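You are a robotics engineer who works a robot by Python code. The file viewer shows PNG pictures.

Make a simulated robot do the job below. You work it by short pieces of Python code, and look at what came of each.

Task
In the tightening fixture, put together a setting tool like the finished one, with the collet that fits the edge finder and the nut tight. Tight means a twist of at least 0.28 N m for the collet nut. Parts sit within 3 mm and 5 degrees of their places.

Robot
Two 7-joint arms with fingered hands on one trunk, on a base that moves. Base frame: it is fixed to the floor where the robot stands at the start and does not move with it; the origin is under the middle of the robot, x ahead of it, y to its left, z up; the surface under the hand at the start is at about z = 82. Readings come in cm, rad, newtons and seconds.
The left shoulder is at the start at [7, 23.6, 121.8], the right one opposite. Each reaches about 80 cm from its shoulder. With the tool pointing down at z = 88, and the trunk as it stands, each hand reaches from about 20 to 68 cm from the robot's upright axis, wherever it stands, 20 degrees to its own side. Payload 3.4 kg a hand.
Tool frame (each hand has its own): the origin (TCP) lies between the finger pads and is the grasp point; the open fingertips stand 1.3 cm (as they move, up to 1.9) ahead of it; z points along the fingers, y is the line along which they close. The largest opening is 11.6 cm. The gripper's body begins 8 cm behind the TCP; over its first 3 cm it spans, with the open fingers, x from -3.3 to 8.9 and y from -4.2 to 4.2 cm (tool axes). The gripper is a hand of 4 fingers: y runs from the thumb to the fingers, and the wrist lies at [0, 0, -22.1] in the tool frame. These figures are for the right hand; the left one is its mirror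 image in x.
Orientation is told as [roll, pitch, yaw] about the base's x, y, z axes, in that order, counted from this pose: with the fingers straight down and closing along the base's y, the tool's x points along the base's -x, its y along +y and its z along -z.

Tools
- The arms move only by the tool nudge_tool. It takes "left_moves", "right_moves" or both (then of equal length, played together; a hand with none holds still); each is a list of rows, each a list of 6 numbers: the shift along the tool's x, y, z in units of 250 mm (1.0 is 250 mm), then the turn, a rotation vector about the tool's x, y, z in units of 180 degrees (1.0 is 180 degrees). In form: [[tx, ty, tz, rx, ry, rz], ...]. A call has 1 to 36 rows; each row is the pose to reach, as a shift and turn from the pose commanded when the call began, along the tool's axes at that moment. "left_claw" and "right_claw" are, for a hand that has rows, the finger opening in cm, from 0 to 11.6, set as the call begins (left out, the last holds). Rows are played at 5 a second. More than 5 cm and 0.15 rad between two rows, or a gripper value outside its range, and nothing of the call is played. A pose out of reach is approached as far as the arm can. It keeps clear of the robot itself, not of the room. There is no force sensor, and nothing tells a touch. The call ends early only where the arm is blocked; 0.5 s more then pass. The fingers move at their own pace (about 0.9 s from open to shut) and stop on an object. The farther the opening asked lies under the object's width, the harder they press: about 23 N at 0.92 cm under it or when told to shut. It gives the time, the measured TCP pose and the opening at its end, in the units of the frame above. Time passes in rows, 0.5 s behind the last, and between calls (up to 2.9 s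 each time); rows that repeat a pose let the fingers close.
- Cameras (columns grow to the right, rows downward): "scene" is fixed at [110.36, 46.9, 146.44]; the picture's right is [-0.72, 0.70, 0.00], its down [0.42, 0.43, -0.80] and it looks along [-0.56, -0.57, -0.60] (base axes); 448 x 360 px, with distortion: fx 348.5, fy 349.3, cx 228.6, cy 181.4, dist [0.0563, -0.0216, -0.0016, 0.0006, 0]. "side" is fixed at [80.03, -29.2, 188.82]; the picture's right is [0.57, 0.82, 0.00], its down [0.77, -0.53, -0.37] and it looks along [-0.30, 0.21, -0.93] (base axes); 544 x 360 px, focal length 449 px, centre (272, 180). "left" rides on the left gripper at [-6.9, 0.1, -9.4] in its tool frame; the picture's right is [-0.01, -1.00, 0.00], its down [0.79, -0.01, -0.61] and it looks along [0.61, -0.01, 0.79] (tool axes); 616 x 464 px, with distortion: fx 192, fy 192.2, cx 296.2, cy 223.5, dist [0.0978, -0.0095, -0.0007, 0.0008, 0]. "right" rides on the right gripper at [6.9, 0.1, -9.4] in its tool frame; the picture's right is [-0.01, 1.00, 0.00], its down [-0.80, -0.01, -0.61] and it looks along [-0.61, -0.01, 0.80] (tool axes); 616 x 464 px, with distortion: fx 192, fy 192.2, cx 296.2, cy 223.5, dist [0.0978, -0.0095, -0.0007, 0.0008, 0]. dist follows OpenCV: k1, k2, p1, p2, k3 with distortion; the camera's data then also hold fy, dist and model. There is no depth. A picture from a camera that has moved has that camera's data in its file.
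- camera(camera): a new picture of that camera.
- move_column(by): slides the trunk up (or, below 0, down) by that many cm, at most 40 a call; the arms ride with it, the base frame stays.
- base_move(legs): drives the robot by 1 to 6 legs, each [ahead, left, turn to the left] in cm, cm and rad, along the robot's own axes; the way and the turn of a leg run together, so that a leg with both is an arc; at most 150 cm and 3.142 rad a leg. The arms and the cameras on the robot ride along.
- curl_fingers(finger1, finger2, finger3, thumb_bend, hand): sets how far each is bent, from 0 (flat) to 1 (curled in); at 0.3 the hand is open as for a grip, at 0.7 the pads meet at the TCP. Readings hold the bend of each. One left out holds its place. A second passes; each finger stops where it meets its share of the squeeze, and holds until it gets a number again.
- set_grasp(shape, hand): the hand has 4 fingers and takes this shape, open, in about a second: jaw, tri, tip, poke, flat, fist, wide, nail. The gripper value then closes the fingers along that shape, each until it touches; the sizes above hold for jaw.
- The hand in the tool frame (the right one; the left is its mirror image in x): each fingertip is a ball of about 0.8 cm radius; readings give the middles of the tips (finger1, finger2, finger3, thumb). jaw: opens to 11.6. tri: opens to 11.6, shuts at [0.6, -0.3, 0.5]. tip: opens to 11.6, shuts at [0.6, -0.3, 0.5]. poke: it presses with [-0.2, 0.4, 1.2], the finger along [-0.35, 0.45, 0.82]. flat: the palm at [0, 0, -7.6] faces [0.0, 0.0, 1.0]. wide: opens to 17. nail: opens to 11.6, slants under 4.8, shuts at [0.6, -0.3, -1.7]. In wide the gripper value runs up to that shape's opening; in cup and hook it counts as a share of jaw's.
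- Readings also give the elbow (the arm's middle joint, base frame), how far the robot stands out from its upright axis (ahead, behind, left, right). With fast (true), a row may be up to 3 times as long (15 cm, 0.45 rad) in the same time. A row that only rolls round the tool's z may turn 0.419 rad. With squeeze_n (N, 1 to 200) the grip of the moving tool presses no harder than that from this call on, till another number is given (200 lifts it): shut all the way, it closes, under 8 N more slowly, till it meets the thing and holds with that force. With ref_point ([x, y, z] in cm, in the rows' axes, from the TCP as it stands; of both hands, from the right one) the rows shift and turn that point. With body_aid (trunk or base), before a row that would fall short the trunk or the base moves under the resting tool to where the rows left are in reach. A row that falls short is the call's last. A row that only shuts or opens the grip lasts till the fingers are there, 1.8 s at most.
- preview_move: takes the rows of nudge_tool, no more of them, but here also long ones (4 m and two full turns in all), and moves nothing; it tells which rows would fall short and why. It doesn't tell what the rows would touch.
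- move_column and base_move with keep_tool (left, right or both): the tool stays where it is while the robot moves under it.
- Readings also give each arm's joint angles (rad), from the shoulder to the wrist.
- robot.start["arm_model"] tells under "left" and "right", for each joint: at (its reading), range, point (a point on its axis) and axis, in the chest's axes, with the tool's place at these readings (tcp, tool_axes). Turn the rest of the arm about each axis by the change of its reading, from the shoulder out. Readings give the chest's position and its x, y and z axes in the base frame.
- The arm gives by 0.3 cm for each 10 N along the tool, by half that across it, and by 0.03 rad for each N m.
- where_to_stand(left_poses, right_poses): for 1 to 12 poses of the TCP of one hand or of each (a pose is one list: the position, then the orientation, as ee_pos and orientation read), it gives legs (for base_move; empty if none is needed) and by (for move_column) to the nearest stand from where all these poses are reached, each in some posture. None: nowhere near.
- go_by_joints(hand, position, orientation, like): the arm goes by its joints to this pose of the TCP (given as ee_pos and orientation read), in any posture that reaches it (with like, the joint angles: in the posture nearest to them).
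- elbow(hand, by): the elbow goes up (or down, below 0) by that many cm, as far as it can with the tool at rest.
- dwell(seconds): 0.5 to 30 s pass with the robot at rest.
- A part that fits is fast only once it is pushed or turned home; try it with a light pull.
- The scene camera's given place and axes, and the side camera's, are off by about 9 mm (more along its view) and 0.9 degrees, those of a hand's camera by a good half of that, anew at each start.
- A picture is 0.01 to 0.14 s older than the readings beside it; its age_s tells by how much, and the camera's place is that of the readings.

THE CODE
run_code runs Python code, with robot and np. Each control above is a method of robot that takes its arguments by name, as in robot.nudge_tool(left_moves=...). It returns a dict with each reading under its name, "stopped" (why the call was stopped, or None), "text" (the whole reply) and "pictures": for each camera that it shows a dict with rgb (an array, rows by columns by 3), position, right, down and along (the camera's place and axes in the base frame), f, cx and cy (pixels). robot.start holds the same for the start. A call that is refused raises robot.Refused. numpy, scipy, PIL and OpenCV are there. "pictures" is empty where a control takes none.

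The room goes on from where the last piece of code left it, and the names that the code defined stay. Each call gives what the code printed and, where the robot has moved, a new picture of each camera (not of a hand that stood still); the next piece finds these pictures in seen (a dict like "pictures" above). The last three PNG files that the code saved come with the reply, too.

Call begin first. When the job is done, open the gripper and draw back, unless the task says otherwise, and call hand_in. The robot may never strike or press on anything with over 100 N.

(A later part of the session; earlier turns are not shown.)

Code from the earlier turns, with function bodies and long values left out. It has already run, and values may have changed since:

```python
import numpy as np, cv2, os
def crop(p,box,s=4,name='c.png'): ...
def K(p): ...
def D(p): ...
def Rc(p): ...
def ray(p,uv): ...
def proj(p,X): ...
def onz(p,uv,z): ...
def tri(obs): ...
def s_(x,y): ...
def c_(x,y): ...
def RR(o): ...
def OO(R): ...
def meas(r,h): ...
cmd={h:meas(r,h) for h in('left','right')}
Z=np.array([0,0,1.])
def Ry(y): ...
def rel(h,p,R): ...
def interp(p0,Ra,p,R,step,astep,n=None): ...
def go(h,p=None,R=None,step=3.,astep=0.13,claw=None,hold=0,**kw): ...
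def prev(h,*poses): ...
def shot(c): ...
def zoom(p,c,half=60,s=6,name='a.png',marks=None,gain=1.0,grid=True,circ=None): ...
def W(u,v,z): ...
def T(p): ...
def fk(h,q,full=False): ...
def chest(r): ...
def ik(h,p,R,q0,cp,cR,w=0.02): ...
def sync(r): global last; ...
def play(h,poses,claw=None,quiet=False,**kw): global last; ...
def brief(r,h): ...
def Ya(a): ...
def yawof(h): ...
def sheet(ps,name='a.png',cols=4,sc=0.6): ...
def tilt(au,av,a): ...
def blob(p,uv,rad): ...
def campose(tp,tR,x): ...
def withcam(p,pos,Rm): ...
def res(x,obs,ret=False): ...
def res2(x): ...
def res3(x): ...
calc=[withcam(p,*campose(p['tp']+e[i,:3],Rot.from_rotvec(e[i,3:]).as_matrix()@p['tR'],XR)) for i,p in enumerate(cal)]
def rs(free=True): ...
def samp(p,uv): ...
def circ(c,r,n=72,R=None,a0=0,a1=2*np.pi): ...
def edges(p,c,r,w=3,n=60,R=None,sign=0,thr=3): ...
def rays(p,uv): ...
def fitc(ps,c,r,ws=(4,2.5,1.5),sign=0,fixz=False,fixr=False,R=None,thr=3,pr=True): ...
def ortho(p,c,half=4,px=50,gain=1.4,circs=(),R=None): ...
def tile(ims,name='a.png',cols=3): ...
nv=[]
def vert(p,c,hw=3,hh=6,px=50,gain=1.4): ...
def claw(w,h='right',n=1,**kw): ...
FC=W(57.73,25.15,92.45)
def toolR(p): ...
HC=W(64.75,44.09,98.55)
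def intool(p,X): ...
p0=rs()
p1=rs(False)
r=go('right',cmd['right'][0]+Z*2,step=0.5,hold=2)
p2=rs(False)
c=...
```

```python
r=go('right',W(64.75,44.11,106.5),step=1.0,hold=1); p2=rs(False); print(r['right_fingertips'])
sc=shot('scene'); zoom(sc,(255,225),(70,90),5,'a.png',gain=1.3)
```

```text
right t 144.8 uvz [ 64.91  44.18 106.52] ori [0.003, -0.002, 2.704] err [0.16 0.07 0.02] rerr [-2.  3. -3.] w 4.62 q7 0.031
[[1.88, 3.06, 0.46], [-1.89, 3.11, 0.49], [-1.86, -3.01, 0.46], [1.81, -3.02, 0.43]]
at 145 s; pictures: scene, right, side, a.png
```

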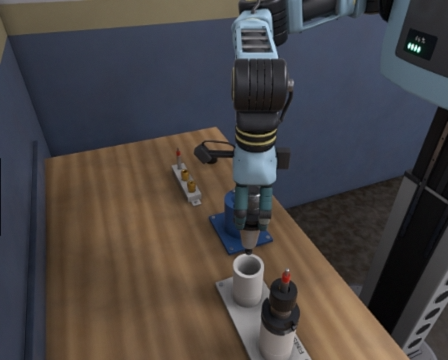

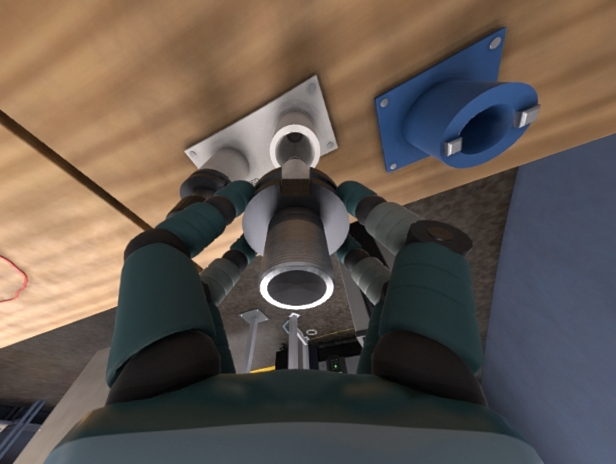

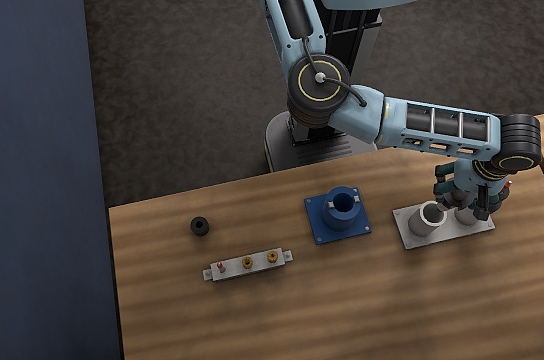

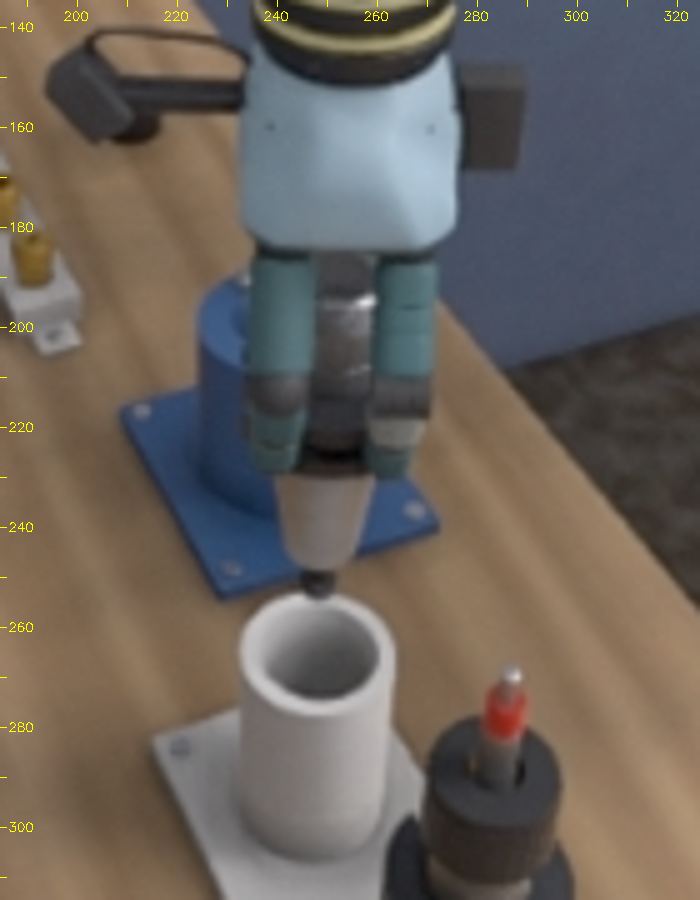

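```python
r=go('right',W(57.73,25.15,106.5),Ya(1.568),step=1.5,astep=0.08,hold=2); p1=rs(False)
r=go('right',W(57.73,25.15,100),step=1.0,hold=1); p2=rs(False)
r=go('right',W(57.73,25.15,96.0),step=0.7,hold=2); p3=rs(False)
tile([zoom(p,(296,190),(60,110),4,None,gain=1.5) for p in (p1,p2,p3)],'a.png',3)
```

```text
right t 149.8 uvz [ 57.71  24.98 106.64] ori [-0.002, -0.002, 1.572] err [-0.02 -0.17  0.14] rerr [ 2. -2.  4.] w 4.6 q7 1.162
right t 152.0 uvz [57.6  25.15 99.82] ori [0.0, -0.002, 1.572] err [-0.13  0.   -0.18] rerr [ 2. -0.  4.] w 4.59 q7 1.141
right t 154.3 uvz [57.69 25.13 95.85] ori [0.002, 0.001, 1.564] err [-0.04 -0.02 -0.15] rerr [-1.  2. -4.] w 4.59 q7 1.145
at 154 s; pictures: scene, right, side, a.png
```

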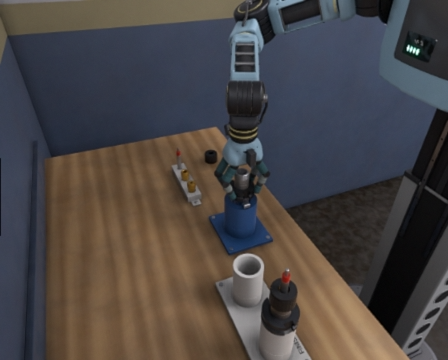

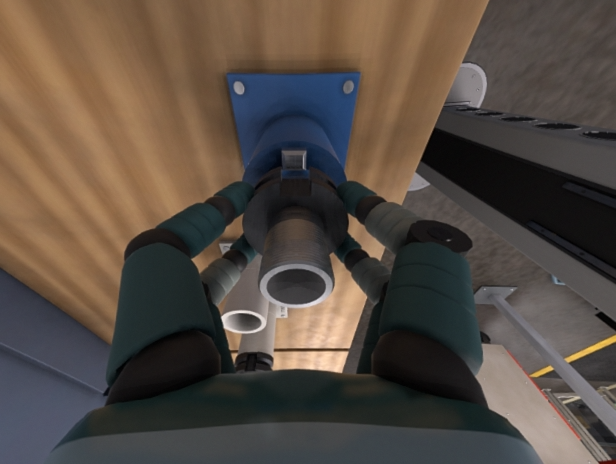

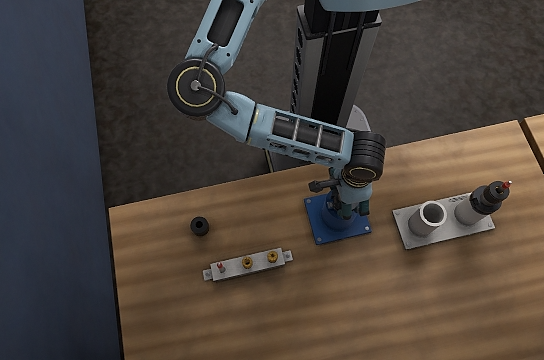

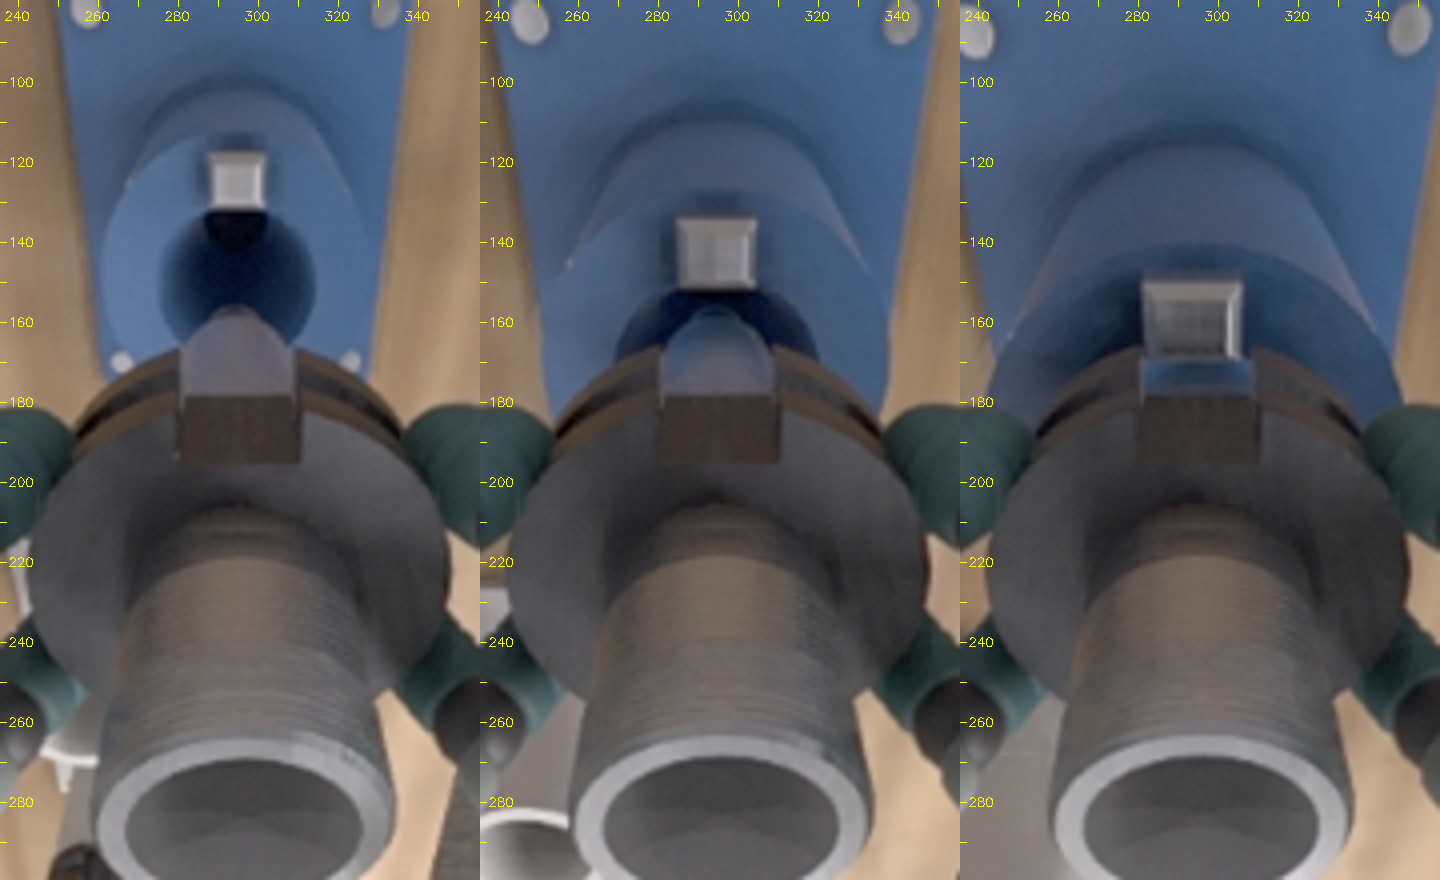

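```python
ps=[]
for z in (95.0,94.5,94.2,93.9):
    r=go('right',W(57.79,25.15,z),step=0.3,hold=1); ps.append(rs(False)); print(r['right_fingertips'])
tile([zoom(p,(296,200),(45,100),4,None,gain=1.5) for p in ps],'a.png',4)
```

```text
right t 155.9 uvz [57.83 25.13 94.91] ori [0.002, 0.001, 1.564] err [ 0.04 -0.02 -0.09] rerr [-1.  2. -4.] w 4.59 q7 1.14
[[1.93, 3.1, 0.42], [-1.9, 3.12, 0.53], [-1.86, -3.01, 0.46], [1.83, -3.15, 0.44]]
right t 157.2 uvz [57.75 25.27 94.47] ori [0.002, 0.001, 1.564] err [-0.04  0.12 -0.03] rerr [-1.  2. -4.] w 4.59 q7 1.14
[[1.93, 3.1, 0.42], [-1.93, 3.17, 0.44], [-1.86, -3.01, 0.46], [1.83, -3.15, 0.44]]
right t 158.2 uvz [57.71 25.27 94.17] ori [0.002, 0.001, 1.564] err [-0.08  0.12 -0.03] rerr [-1.  2. -4.] w 4.59 q7 1.136
[[1.93, 3.1, 0.42], [-1.93, 3.17, 0.44], [-1.86, -3.01, 0.46], [1.83, -3.15, 0.44]]
right t 159.3 uvz [57.64 25.15 94.2 ] ori [0.002, 0.001, 1.564] err [-0.15 -0.    0.3 ] rerr [-1.  2. -4.] w 4.59 q7 1.136
[[1.93, 3.1, 0.42], [-1.93, 3.17, 0.44], [-1.86, -3.01, 0.46], [1.83, -3.15, 0.44]]
at 159 s; pictures: scene, right, side, a.png
```

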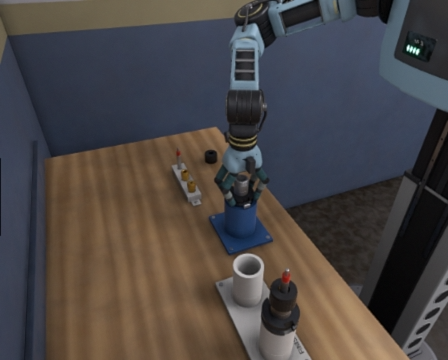

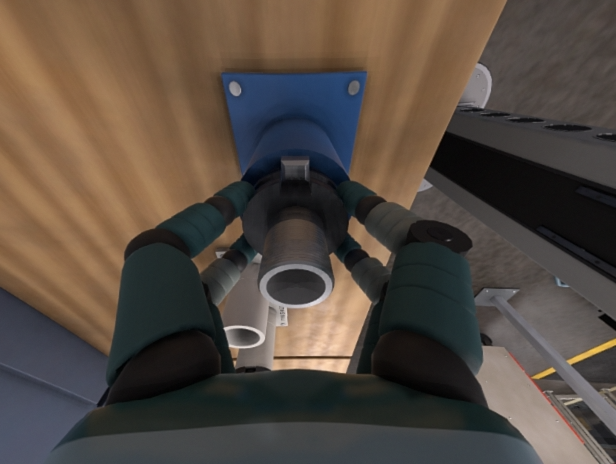

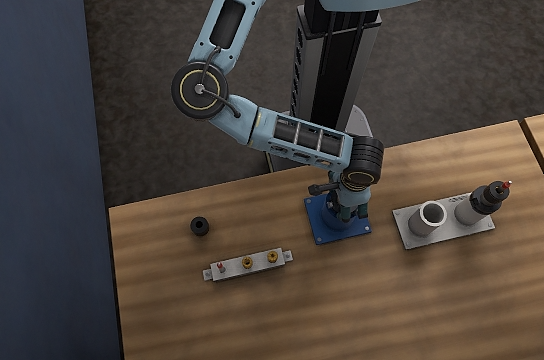

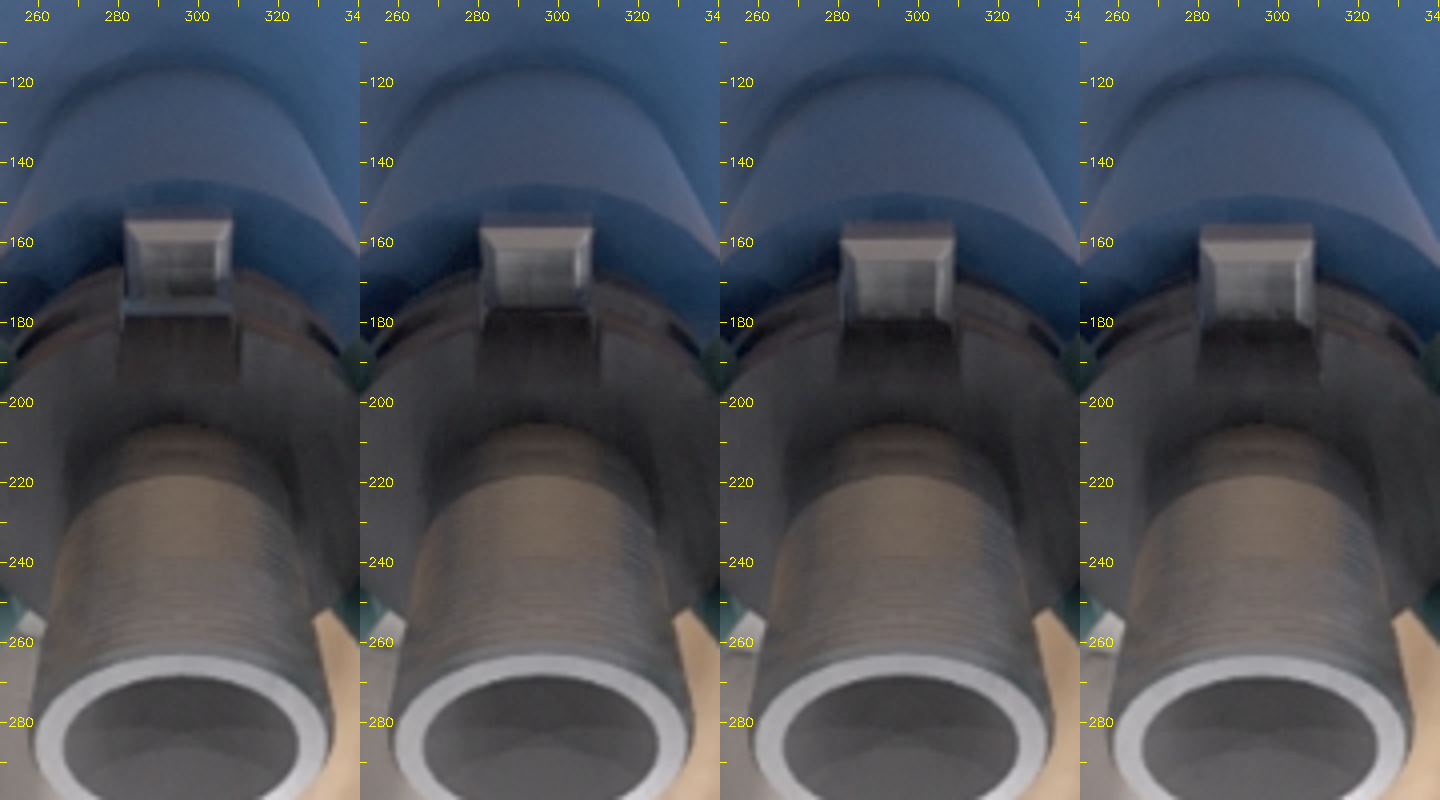

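```python
r=go('right',W(57.75,25.15,94.1),quiet=True)
r=claw(8.0,n=3)
r=go('right',W(57.73,25.15,101),step=1.0,hold=1)
h2=[rs()]
for a,z in ((0.4,101),(2.4,101),(3.14,102),(4.7,101)):
    r=go('right',W(57.73,25.15,z),Ya(a),hold=1,quiet=True); h2.append(rs())
r=go('right',W(57.73,25.15,104),Ya(2.0),quiet=True)
NO,_=fitc(h2,W(57.73,25.15,98.7),1.57,sign=-1); fitc(h2,NO,1.25,sign=1); fitc(h2,FC,3.97,ws=(2,1.5))
for p in h2: fitc([p],NO,1.57,sign=-1,fixz=True,ws=(2,1.5))
tile([ortho(p,NO-Z*4.05,4.5,50,gain=2,circs=(3.15,)) for p in h2],'a.png')
```

```text
claw 8.0 -> 8.01 [[1.93, 4.89, 0.48], [-1.87, 4.84, 0.46], [-1.96, -4.92, 0.48], [1.92, -4.85, 0.45]] [0.42, 0.43, 0.42, 0.43]
right t 163.6 uvz [ 57.66  25.26 101.05] ori [0.0, 0.001, 1.564] err [-0.07  0.11  0.05] rerr [-1.  0. -4.] w 8.01 q7 1.157
uvz [57.75 25.19 98.48] dia 3.15 mad 0.45 n 294
uvz [57.75 25.15 98.55] dia 2.52 mad 0.30 n 302
uvz [57.76 25.13 92.45] dia 7.96 mad 0.34 n 258
uvz [57.73 25.27 98.48] dia 3.15 mad 0.10 n 62
uvz [57.76 25.16 98.48] dia 3.14 mad 0.15 n 62
uvz [57.78 25.19 98.48] dia 3.14 mad 0.10 n 62
uvz [57.73 25.14 98.48] dia 3.13 mad 0.11 n 62
uvz [57.71 25.22 98.48] dia 3.17 mad 0.24 n 50
at 180 s; pictures: scene, right, side, a.png
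```

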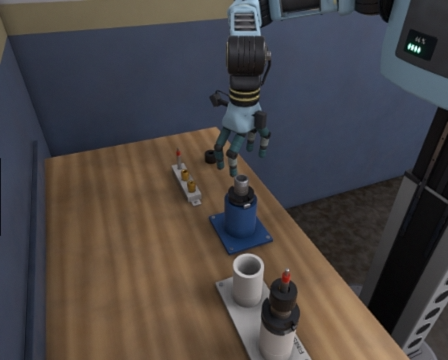

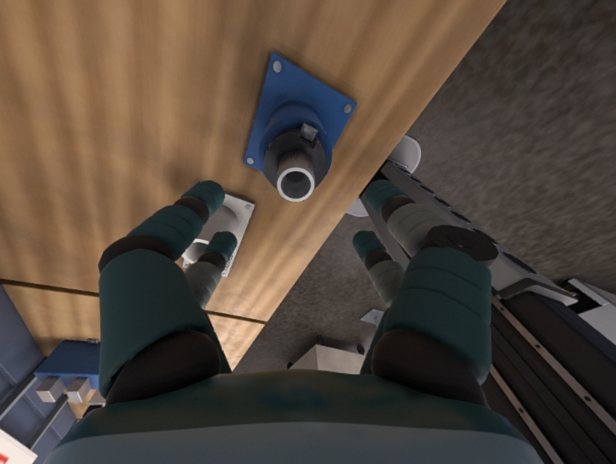

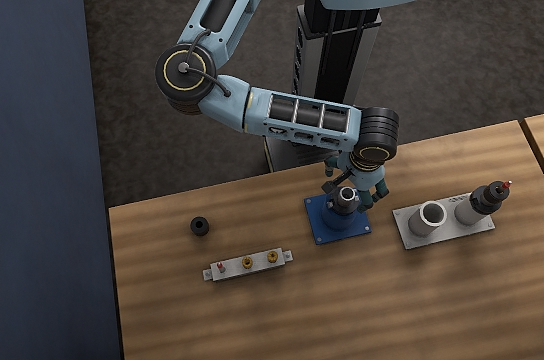

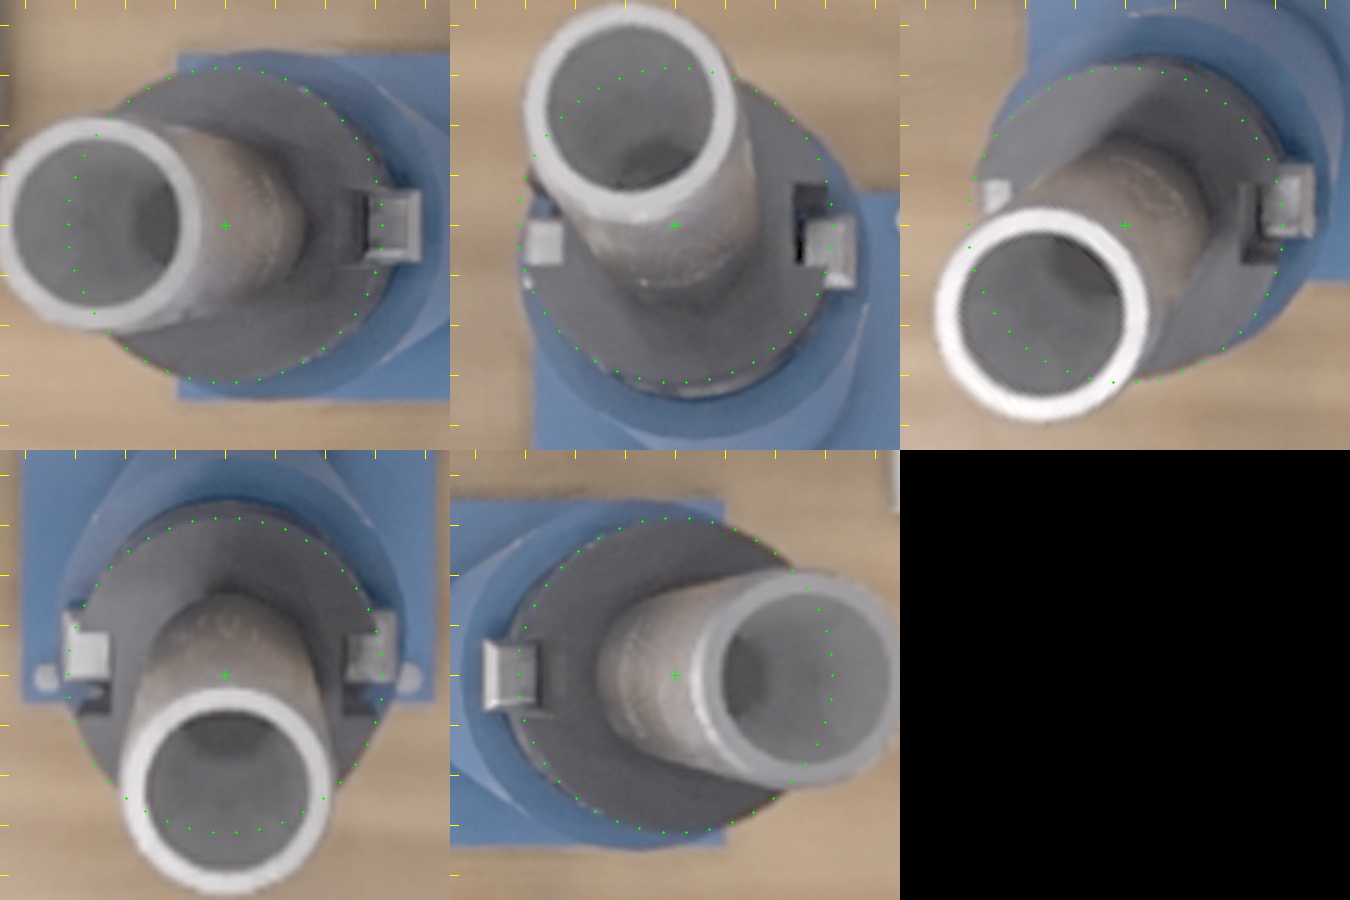

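```python
NO=W(57.75,25.17,98.52)
tile([vert(p,W(64.67,1.17,85.5),2,3,90,1.3) for p in [calc[1],calc[17],calc[13],calc[12],calc[6],calc[7],nv[3],nv[4]]],'a.png',4)
```

```text
at 180 s; pictures: a.png
```

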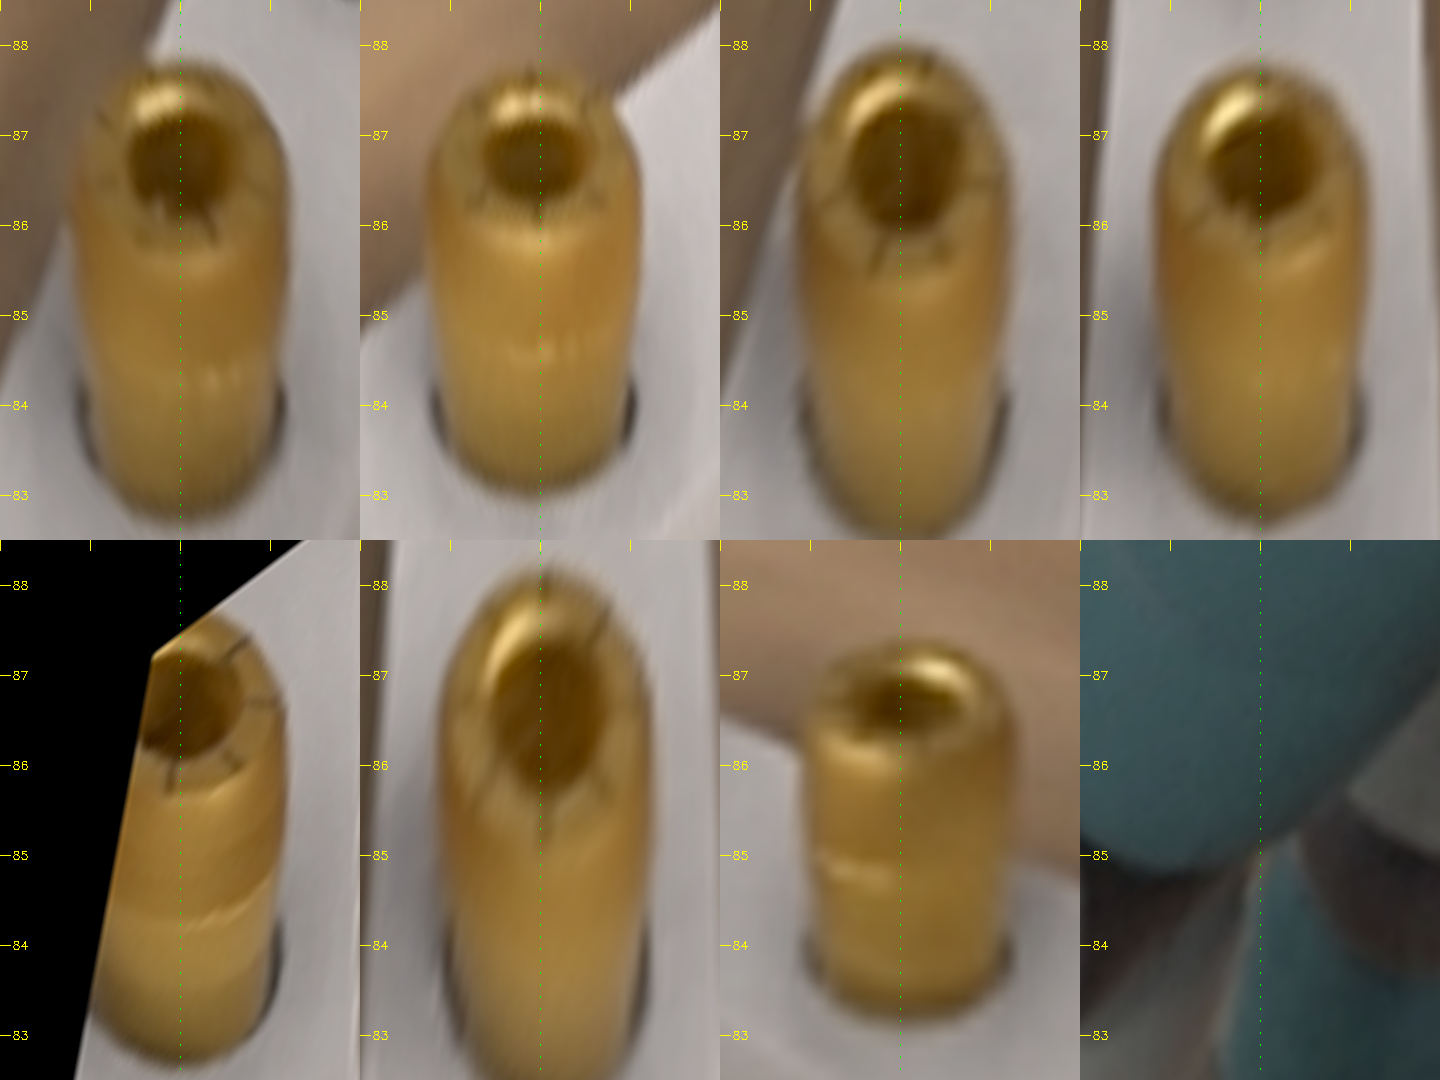

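```python
def at(P,R,off): return np.array(P)-R@np.array(off,float)
C1=W(64.67,1.17,86.65); PIN=np.array([1.9,0,0.5]); RC=Ya(4.712)
r=go('right',W(62,8,104),Ya(3.2),quiet=True)
r=go('right',at(C1+Z*9,RC,PIN),RC,claw=3.8,quiet=True)
ps=[]
for dz in (5,1.5):
    r=go('right',at(C1+Z*dz,RC,PIN),step=1,hold=2); p=rs(); ps.append(p); print(r['right_fingertips'])
    c,_=fitc([p],C1,0.67,ws=(3,1.5),sign=1,fixz=True); print('tool',intool(p,c))
tile([zoom(p,(296,190),(70,90),5,None,gain=1.3,marks=proj(p,circ(C1,1.15,24))) for p in ps],'a.png',2)
```

```text
right t 186.6 uvz [64.75 -0.73 92.17] ori [-0.004, -0.001, -1.577] err [ 0.08 -0.    0.02] rerr [-1.  4. -6.] w 3.8 q7 -2.843
[[1.96, 2.65, 0.52], [-1.89, 2.66, 0.53], [-1.88, -2.8, 0.47], [1.91, -2.65, 0.41]]
uvz [64.71  1.22 86.65] dia 1.33 mad 0.12 n 62
tool [ 2.   -0.03  5.51]
right t 187.9 uvz [64.7  -0.7  88.54] ori [-0.004, -0.001, -1.577] err [ 0.03  0.03 -0.11] rerr [-1.  4. -6.] w 3.8 q7 -2.875
[[1.96, 2.65, 0.52], [-1.89, 2.66, 0.53], [-1.88, -2.8, 0.47], [1.91, -2.65, 0.41]]
uvz [64.73  1.17 86.65] dia 1.31 mad 0.14 n 61
tool [ 1.99 -0.01  1.92]
at 188 s; pictures: scene, right, side, a.png
```

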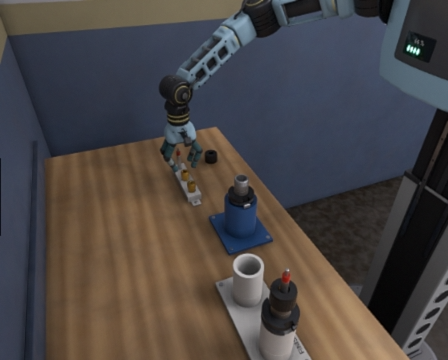

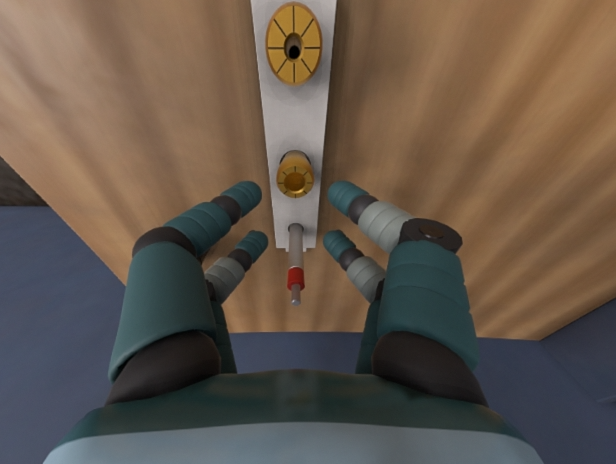

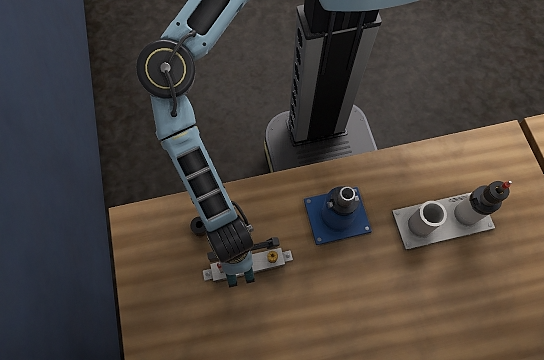

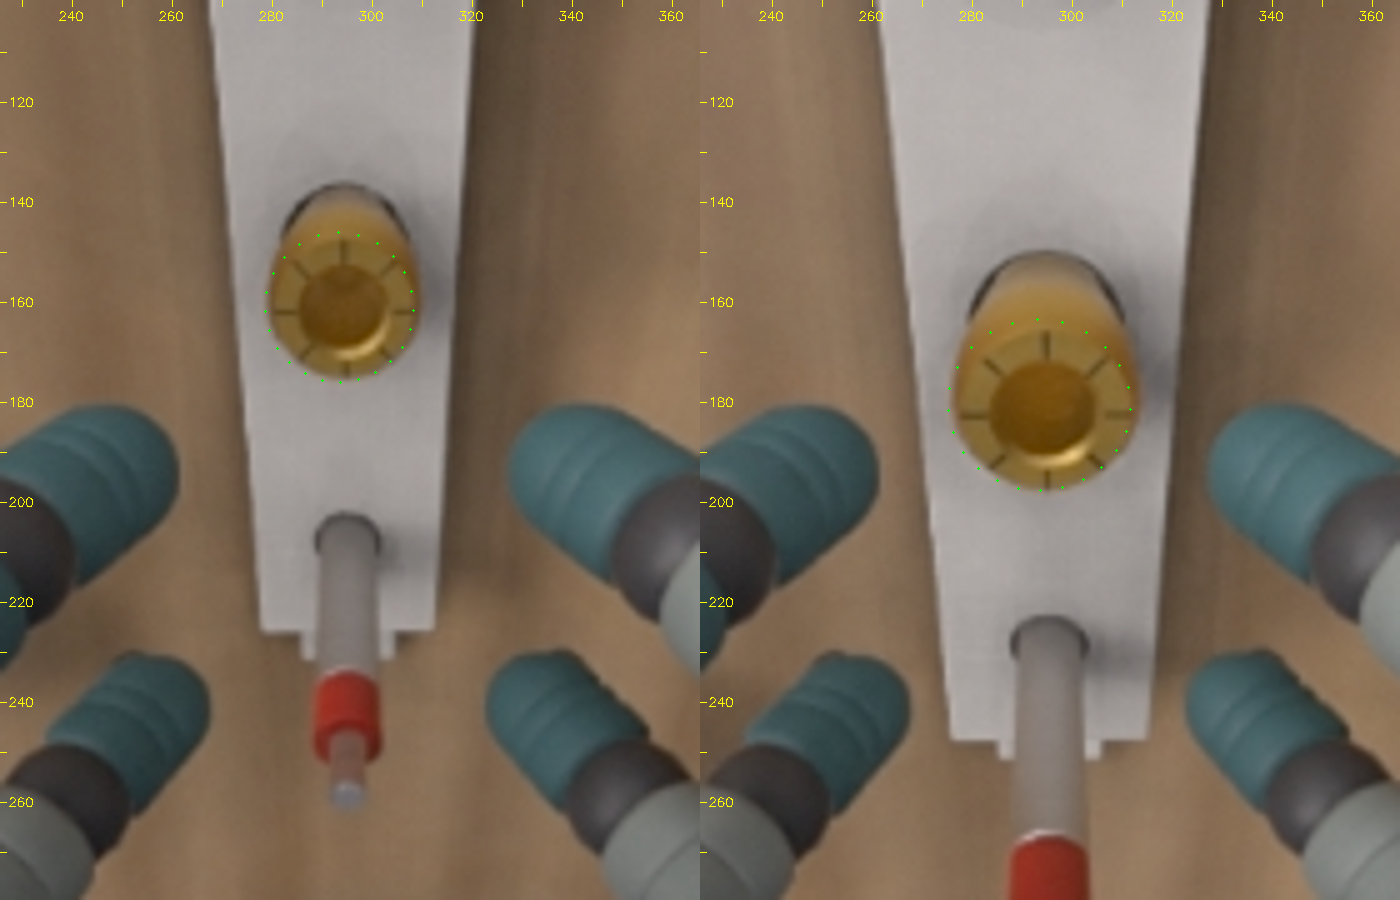

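```python
C1=W(64.70,1.2,86.65)
r=go('right',at(C1-Z*0.65,RC,PIN),step=0.6,hold=2); p0=rs()
c,_=fitc([p0],C1,0.66,ws=(3,1.5),sign=1,fixz=True); print('tool',intool(p0,c))
print(proj(p0,p0['tp']+p0['tips']@p0['tR'].T))
r=claw(1.6,n=4,squeeze_n=10); p1=rs()
r=go('right',cmd['right'][0]+Z*1.0,step=0.4,hold=1); p2=rs(); print(r['right_fingertips'])
tile([zoom(p,(296,200),(45,60),5,None,gain=1.3) for p in (p0,p1,p2)],'a.png',3)
```

```text
right t 189.8 uvz [64.76 -0.68 86.47] ori [-0.004, -0.001, -1.579] err [ 0.06  0.02 -0.03] rerr [-1.  4. -8.] w 3.8 q7 -2.897
uvz [64.73  1.19 86.65] dia 1.26 mad 0.13 n 59
tool [ 1.89 -0.03 -0.2 ]
[[340.44 192.19]
 [332.87 241.45]
 [254.52 242.49]
 [248.03 194.43]]
claw 1.6 -> 1.88 [[1.89, 1.8, 0.47], [-1.89, 0.83, 0.14], [-1.87, -0.8, 0.09], [1.95, -1.88, 0.38]] [0.63, 0.71, 0.71, 0.63]
right t 193.4 uvz [64.77 -0.72 87.5 ] ori [-0.004, -0.001, -1.579] err [ 0.07 -0.02  0.  ] rerr [-1.  4. -8.] w 1.84 q7 -2.878
[[1.88, 1.8, 0.44], [-1.93, 0.78, 0.24], [-1.87, -0.8, 0.09], [1.95, -1.88, 0.38]]
at 193 s; pictures: scene, right, side, a.png
```

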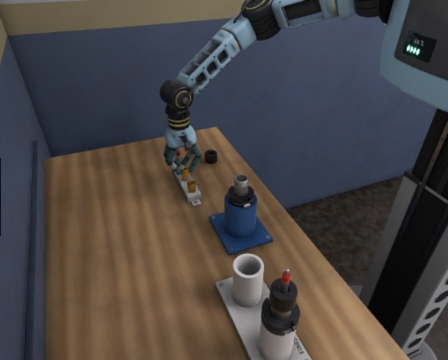

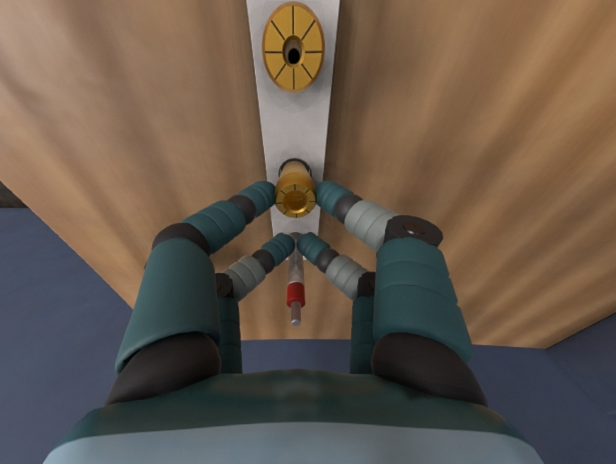

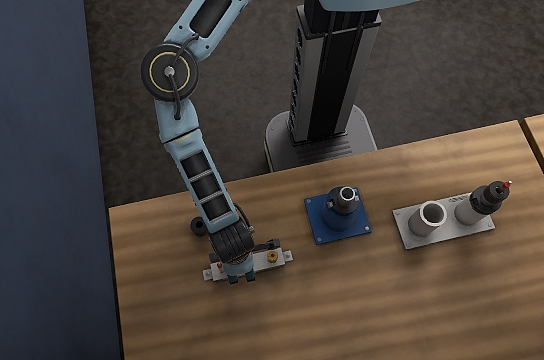

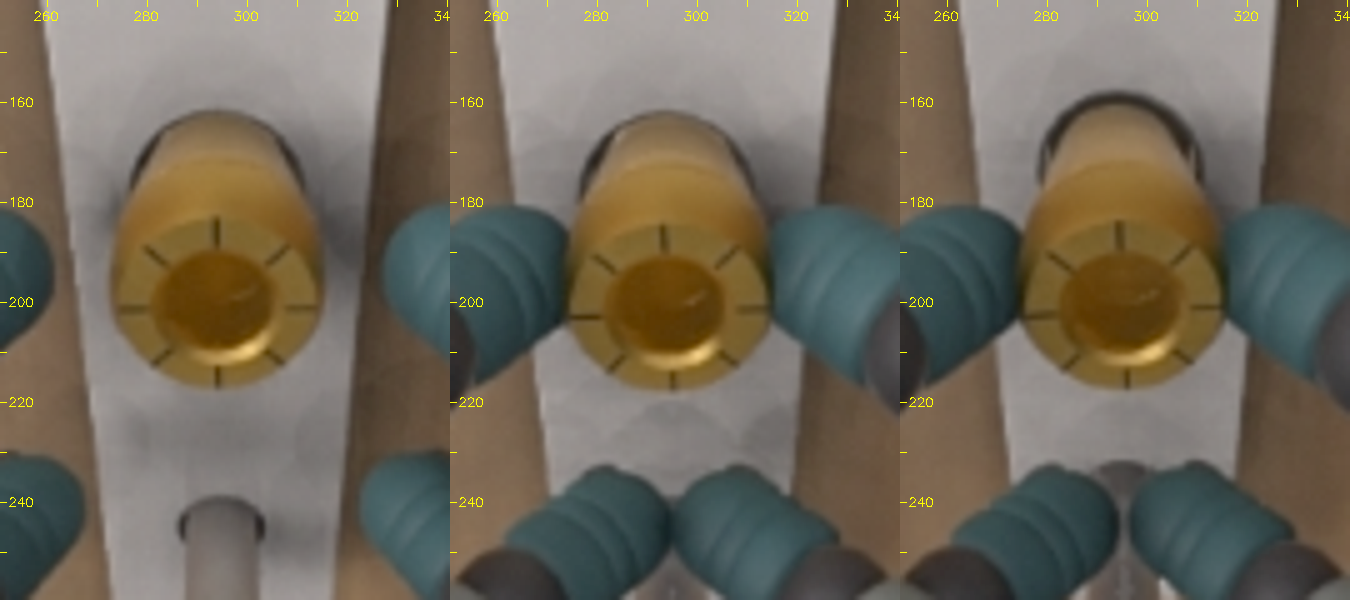

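```python
r=go('right',cmd['right'][0]+Z*3,step=0.6,quiet=True)
r=go('right',at(C1*[1,1,0]+Z*105,RC,PIN),step=2,hold=1); p1=rs()
r=go('right',at(NO*[1,1,0]+Z*104,RC,PIN),step=2,hold=2); p2=rs(); print(r['right_fingertips'])
c,_=fitc([p2],NO,1.57,sign=-1,fixz=True); print('nose in tool',intool(p2,c))
tile([zoom(p,(296,180),(45,60),7,None,gain=1.3) for p in (p1,p2)],'a.png',2)
sc=shot('scene'); zoom(sc,(240,175),(40,45),8,'b.png',gain=1.3)
```

```text
right t 197.2 uvz [ 64.76  -0.61 105.67] ori [-0.003, -0.001, -1.579] err [0.06 0.09 0.17] rerr [-1.  3. -8.] w 1.85 q7 -2.794
right t 200.5 uvz [ 57.83  23.34 104.58] ori [0.002, -0.001, -1.567] err [0.08 0.07 0.08] rerr [-1. -2.  4.] w 1.85 q7 -2.023
[[1.88, 1.8, 0.44], [-1.82, 0.95, 0.23], [-1.97, -0.78, 0.1], [1.95, -1.88, 0.38]]
uvz [57.77 25.22 98.52] dia 3.32 mad 0.29 n 46
nose in tool [ 1.96 -0.02  6.05]
at 201 s; pictures: scene, right, side, a.png, b.png
```

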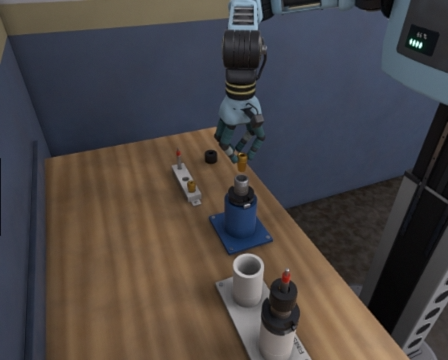

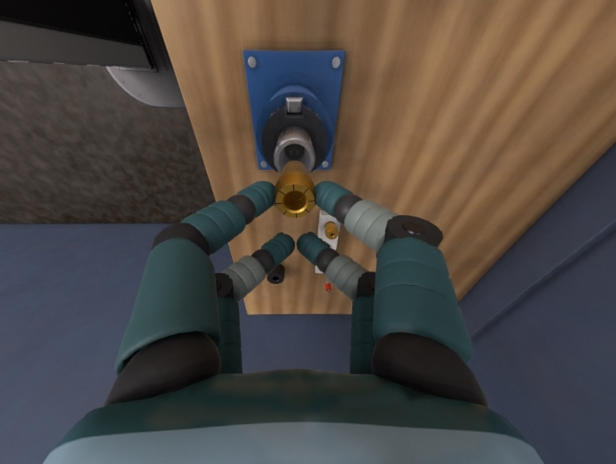

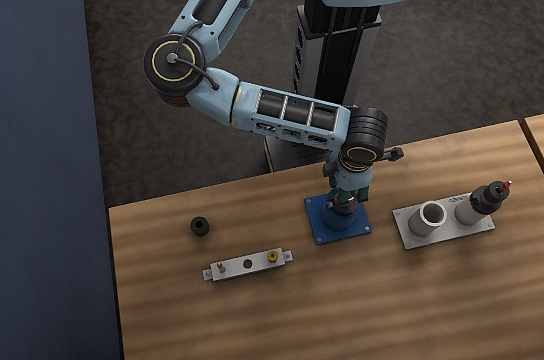

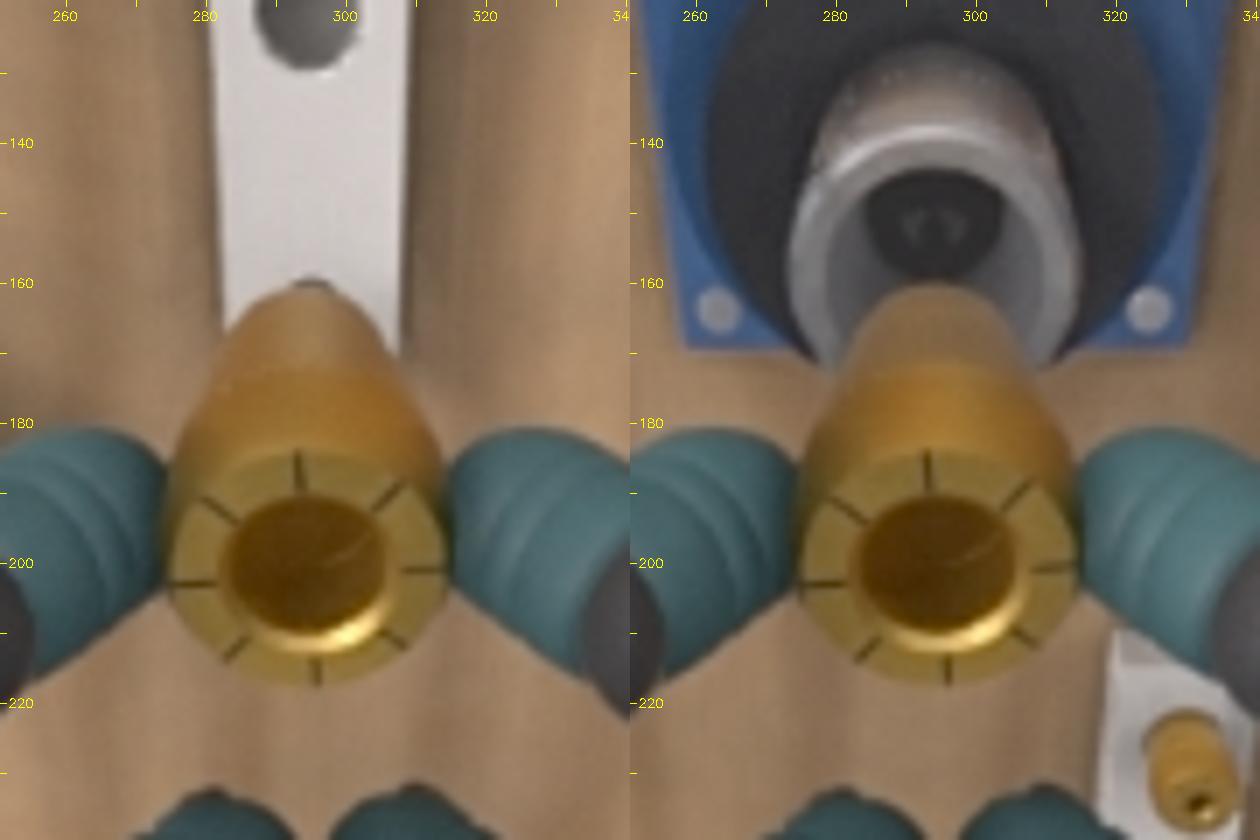

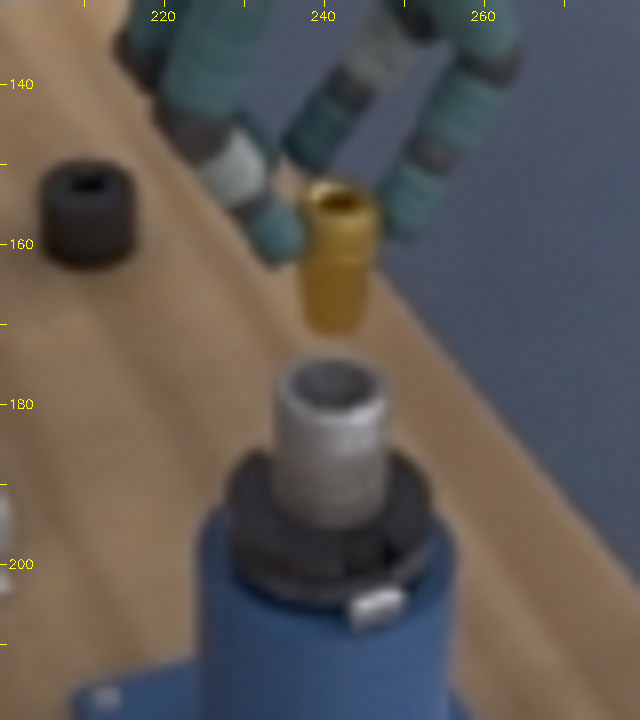

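```python
ps=[]
for z in (101.6,100.3,99.7,99.35):
    r=go('right',at(W(57.76,25.2,z),RC,PIN),step=0.5,hold=1); ps.append(rs())
tile([zoom(p,(296,190),(35,50),5,None,gain=1.3) for p in ps],'a.png',4)
sc=shot('scene'); zoom(sc,(240,175),(40,45),8,'b.png',gain=1.3)
```

```text
right t 202.7 uvz [ 57.67  23.43 102.17] ori [0.002, 0.0, -1.567] err [-0.09  0.13  0.07] rerr [ 0. -2.  4.] w 1.85 q7 -2.028
right t 203.6 uvz [ 57.71  23.36 100.83] ori [0.0, 0.0, -1.567] err [-0.05  0.06  0.03] rerr [-0. -0.  4.] w 1.85 q7 -2.032
right t 204.4 uvz [ 57.53  23.22 100.27] ori [0.002, 0.0, -1.567] err [-0.23 -0.08  0.07] rerr [ 0. -2.  4.] w 1.85 q7 -2.033
right t 205.2 uvz [57.87 23.26 99.87] ori [0.002, -0.001, -1.567] err [ 0.11 -0.04  0.02] rerr [-1. -2.  4.] w 1.85 q7 -2.035
at 205 s; pictures: scene, right, side, a.png, b.png
```

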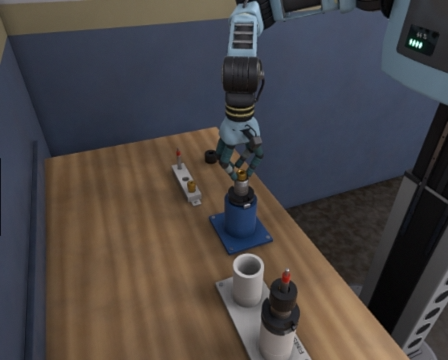

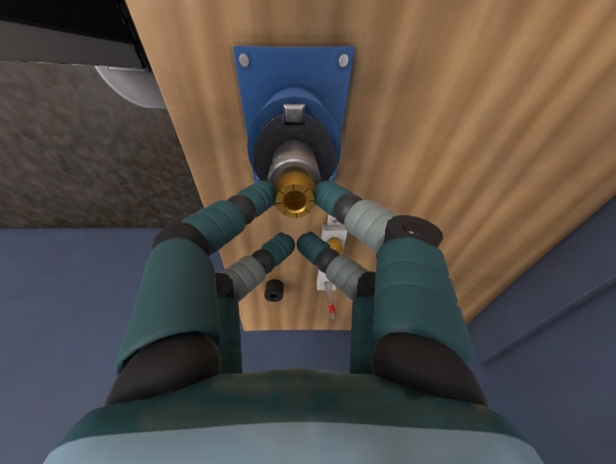

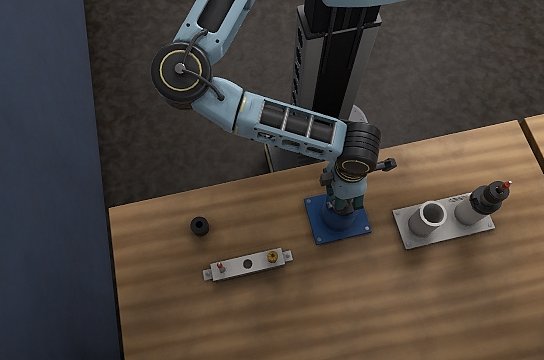

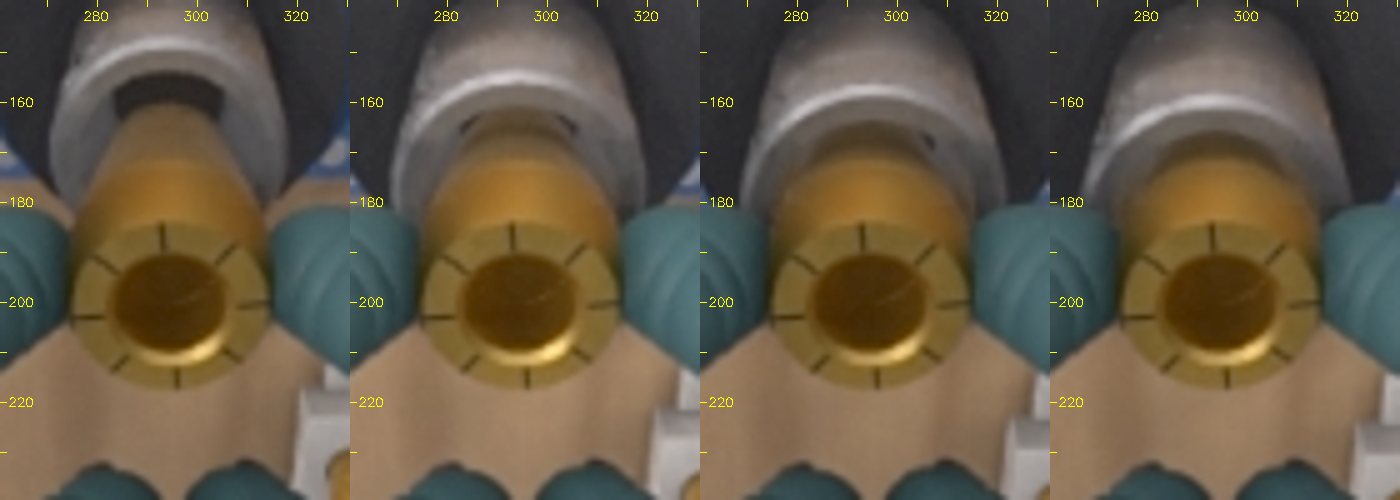

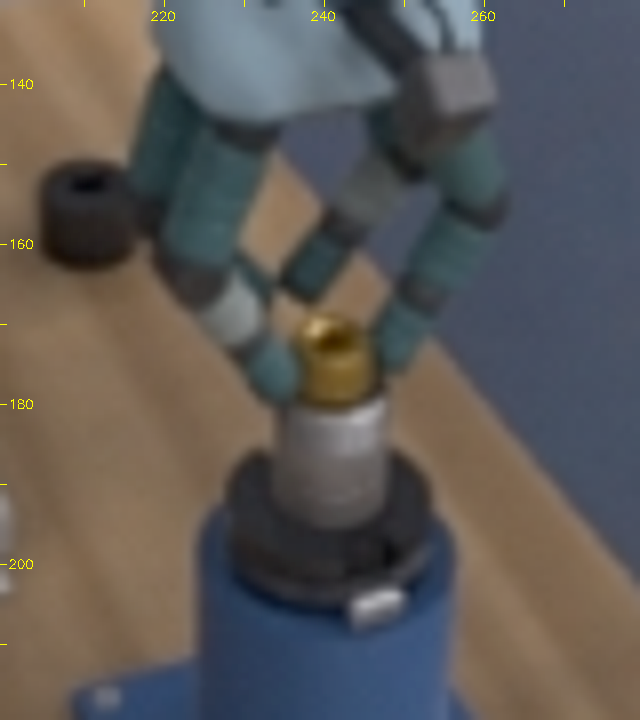

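```python
r=go('right',at(W(57.76,25.2,99.2),RC,PIN),step=0.5,hold=1); p0=rs()
r=claw(4.0,n=4); p1=rs()
r=go('right',at(W(57.76,25.2,101.5),RC,PIN),step=0.8,hold=1,quiet=True); cv=[p1,rs()]
for a in (3.14,1.57):
    r=go('right',at(W(57.76,25.2,102),Ya(a),[0,0,0.5]),Ya(a),claw=6,hold=1,quiet=True); cv.append(rs())
CT,_=fitc(cv,W(57.76,25.18,99.6),0.66,ws=(4,2,1.5),sign=1)
tile([zoom(p,(296,190),(35,50),5,None,gain=1.3,marks=proj(p,circ(CT,1.1,24))) for p in [p0]+cv],'a.png',5)
sc=shot('scene'); zoom(sc,(240,175),(40,45),8,'b.png',gain=1.3)
```

```text
right t 205.8 uvz [57.78 23.24 99.72] ori [0.002, 0.0, -1.567] err [ 0.03 -0.06  0.02] rerr [ 0. -2.  4.] w 1.85 q7 -2.035
claw 4.0 -> 4.02 [[1.93, 2.83, 0.59], [-1.88, 2.7, 0.52], [-1.87, -2.83, 0.41], [1.83, -2.83, 0.53]] [0.56, 0.57, 0.56, 0.56]
uvz [57.72 25.15 99.7 ] dia 1.34 mad 0.52 n 241
at 215 s; pictures: scene, right, side, a.png, b.png
```

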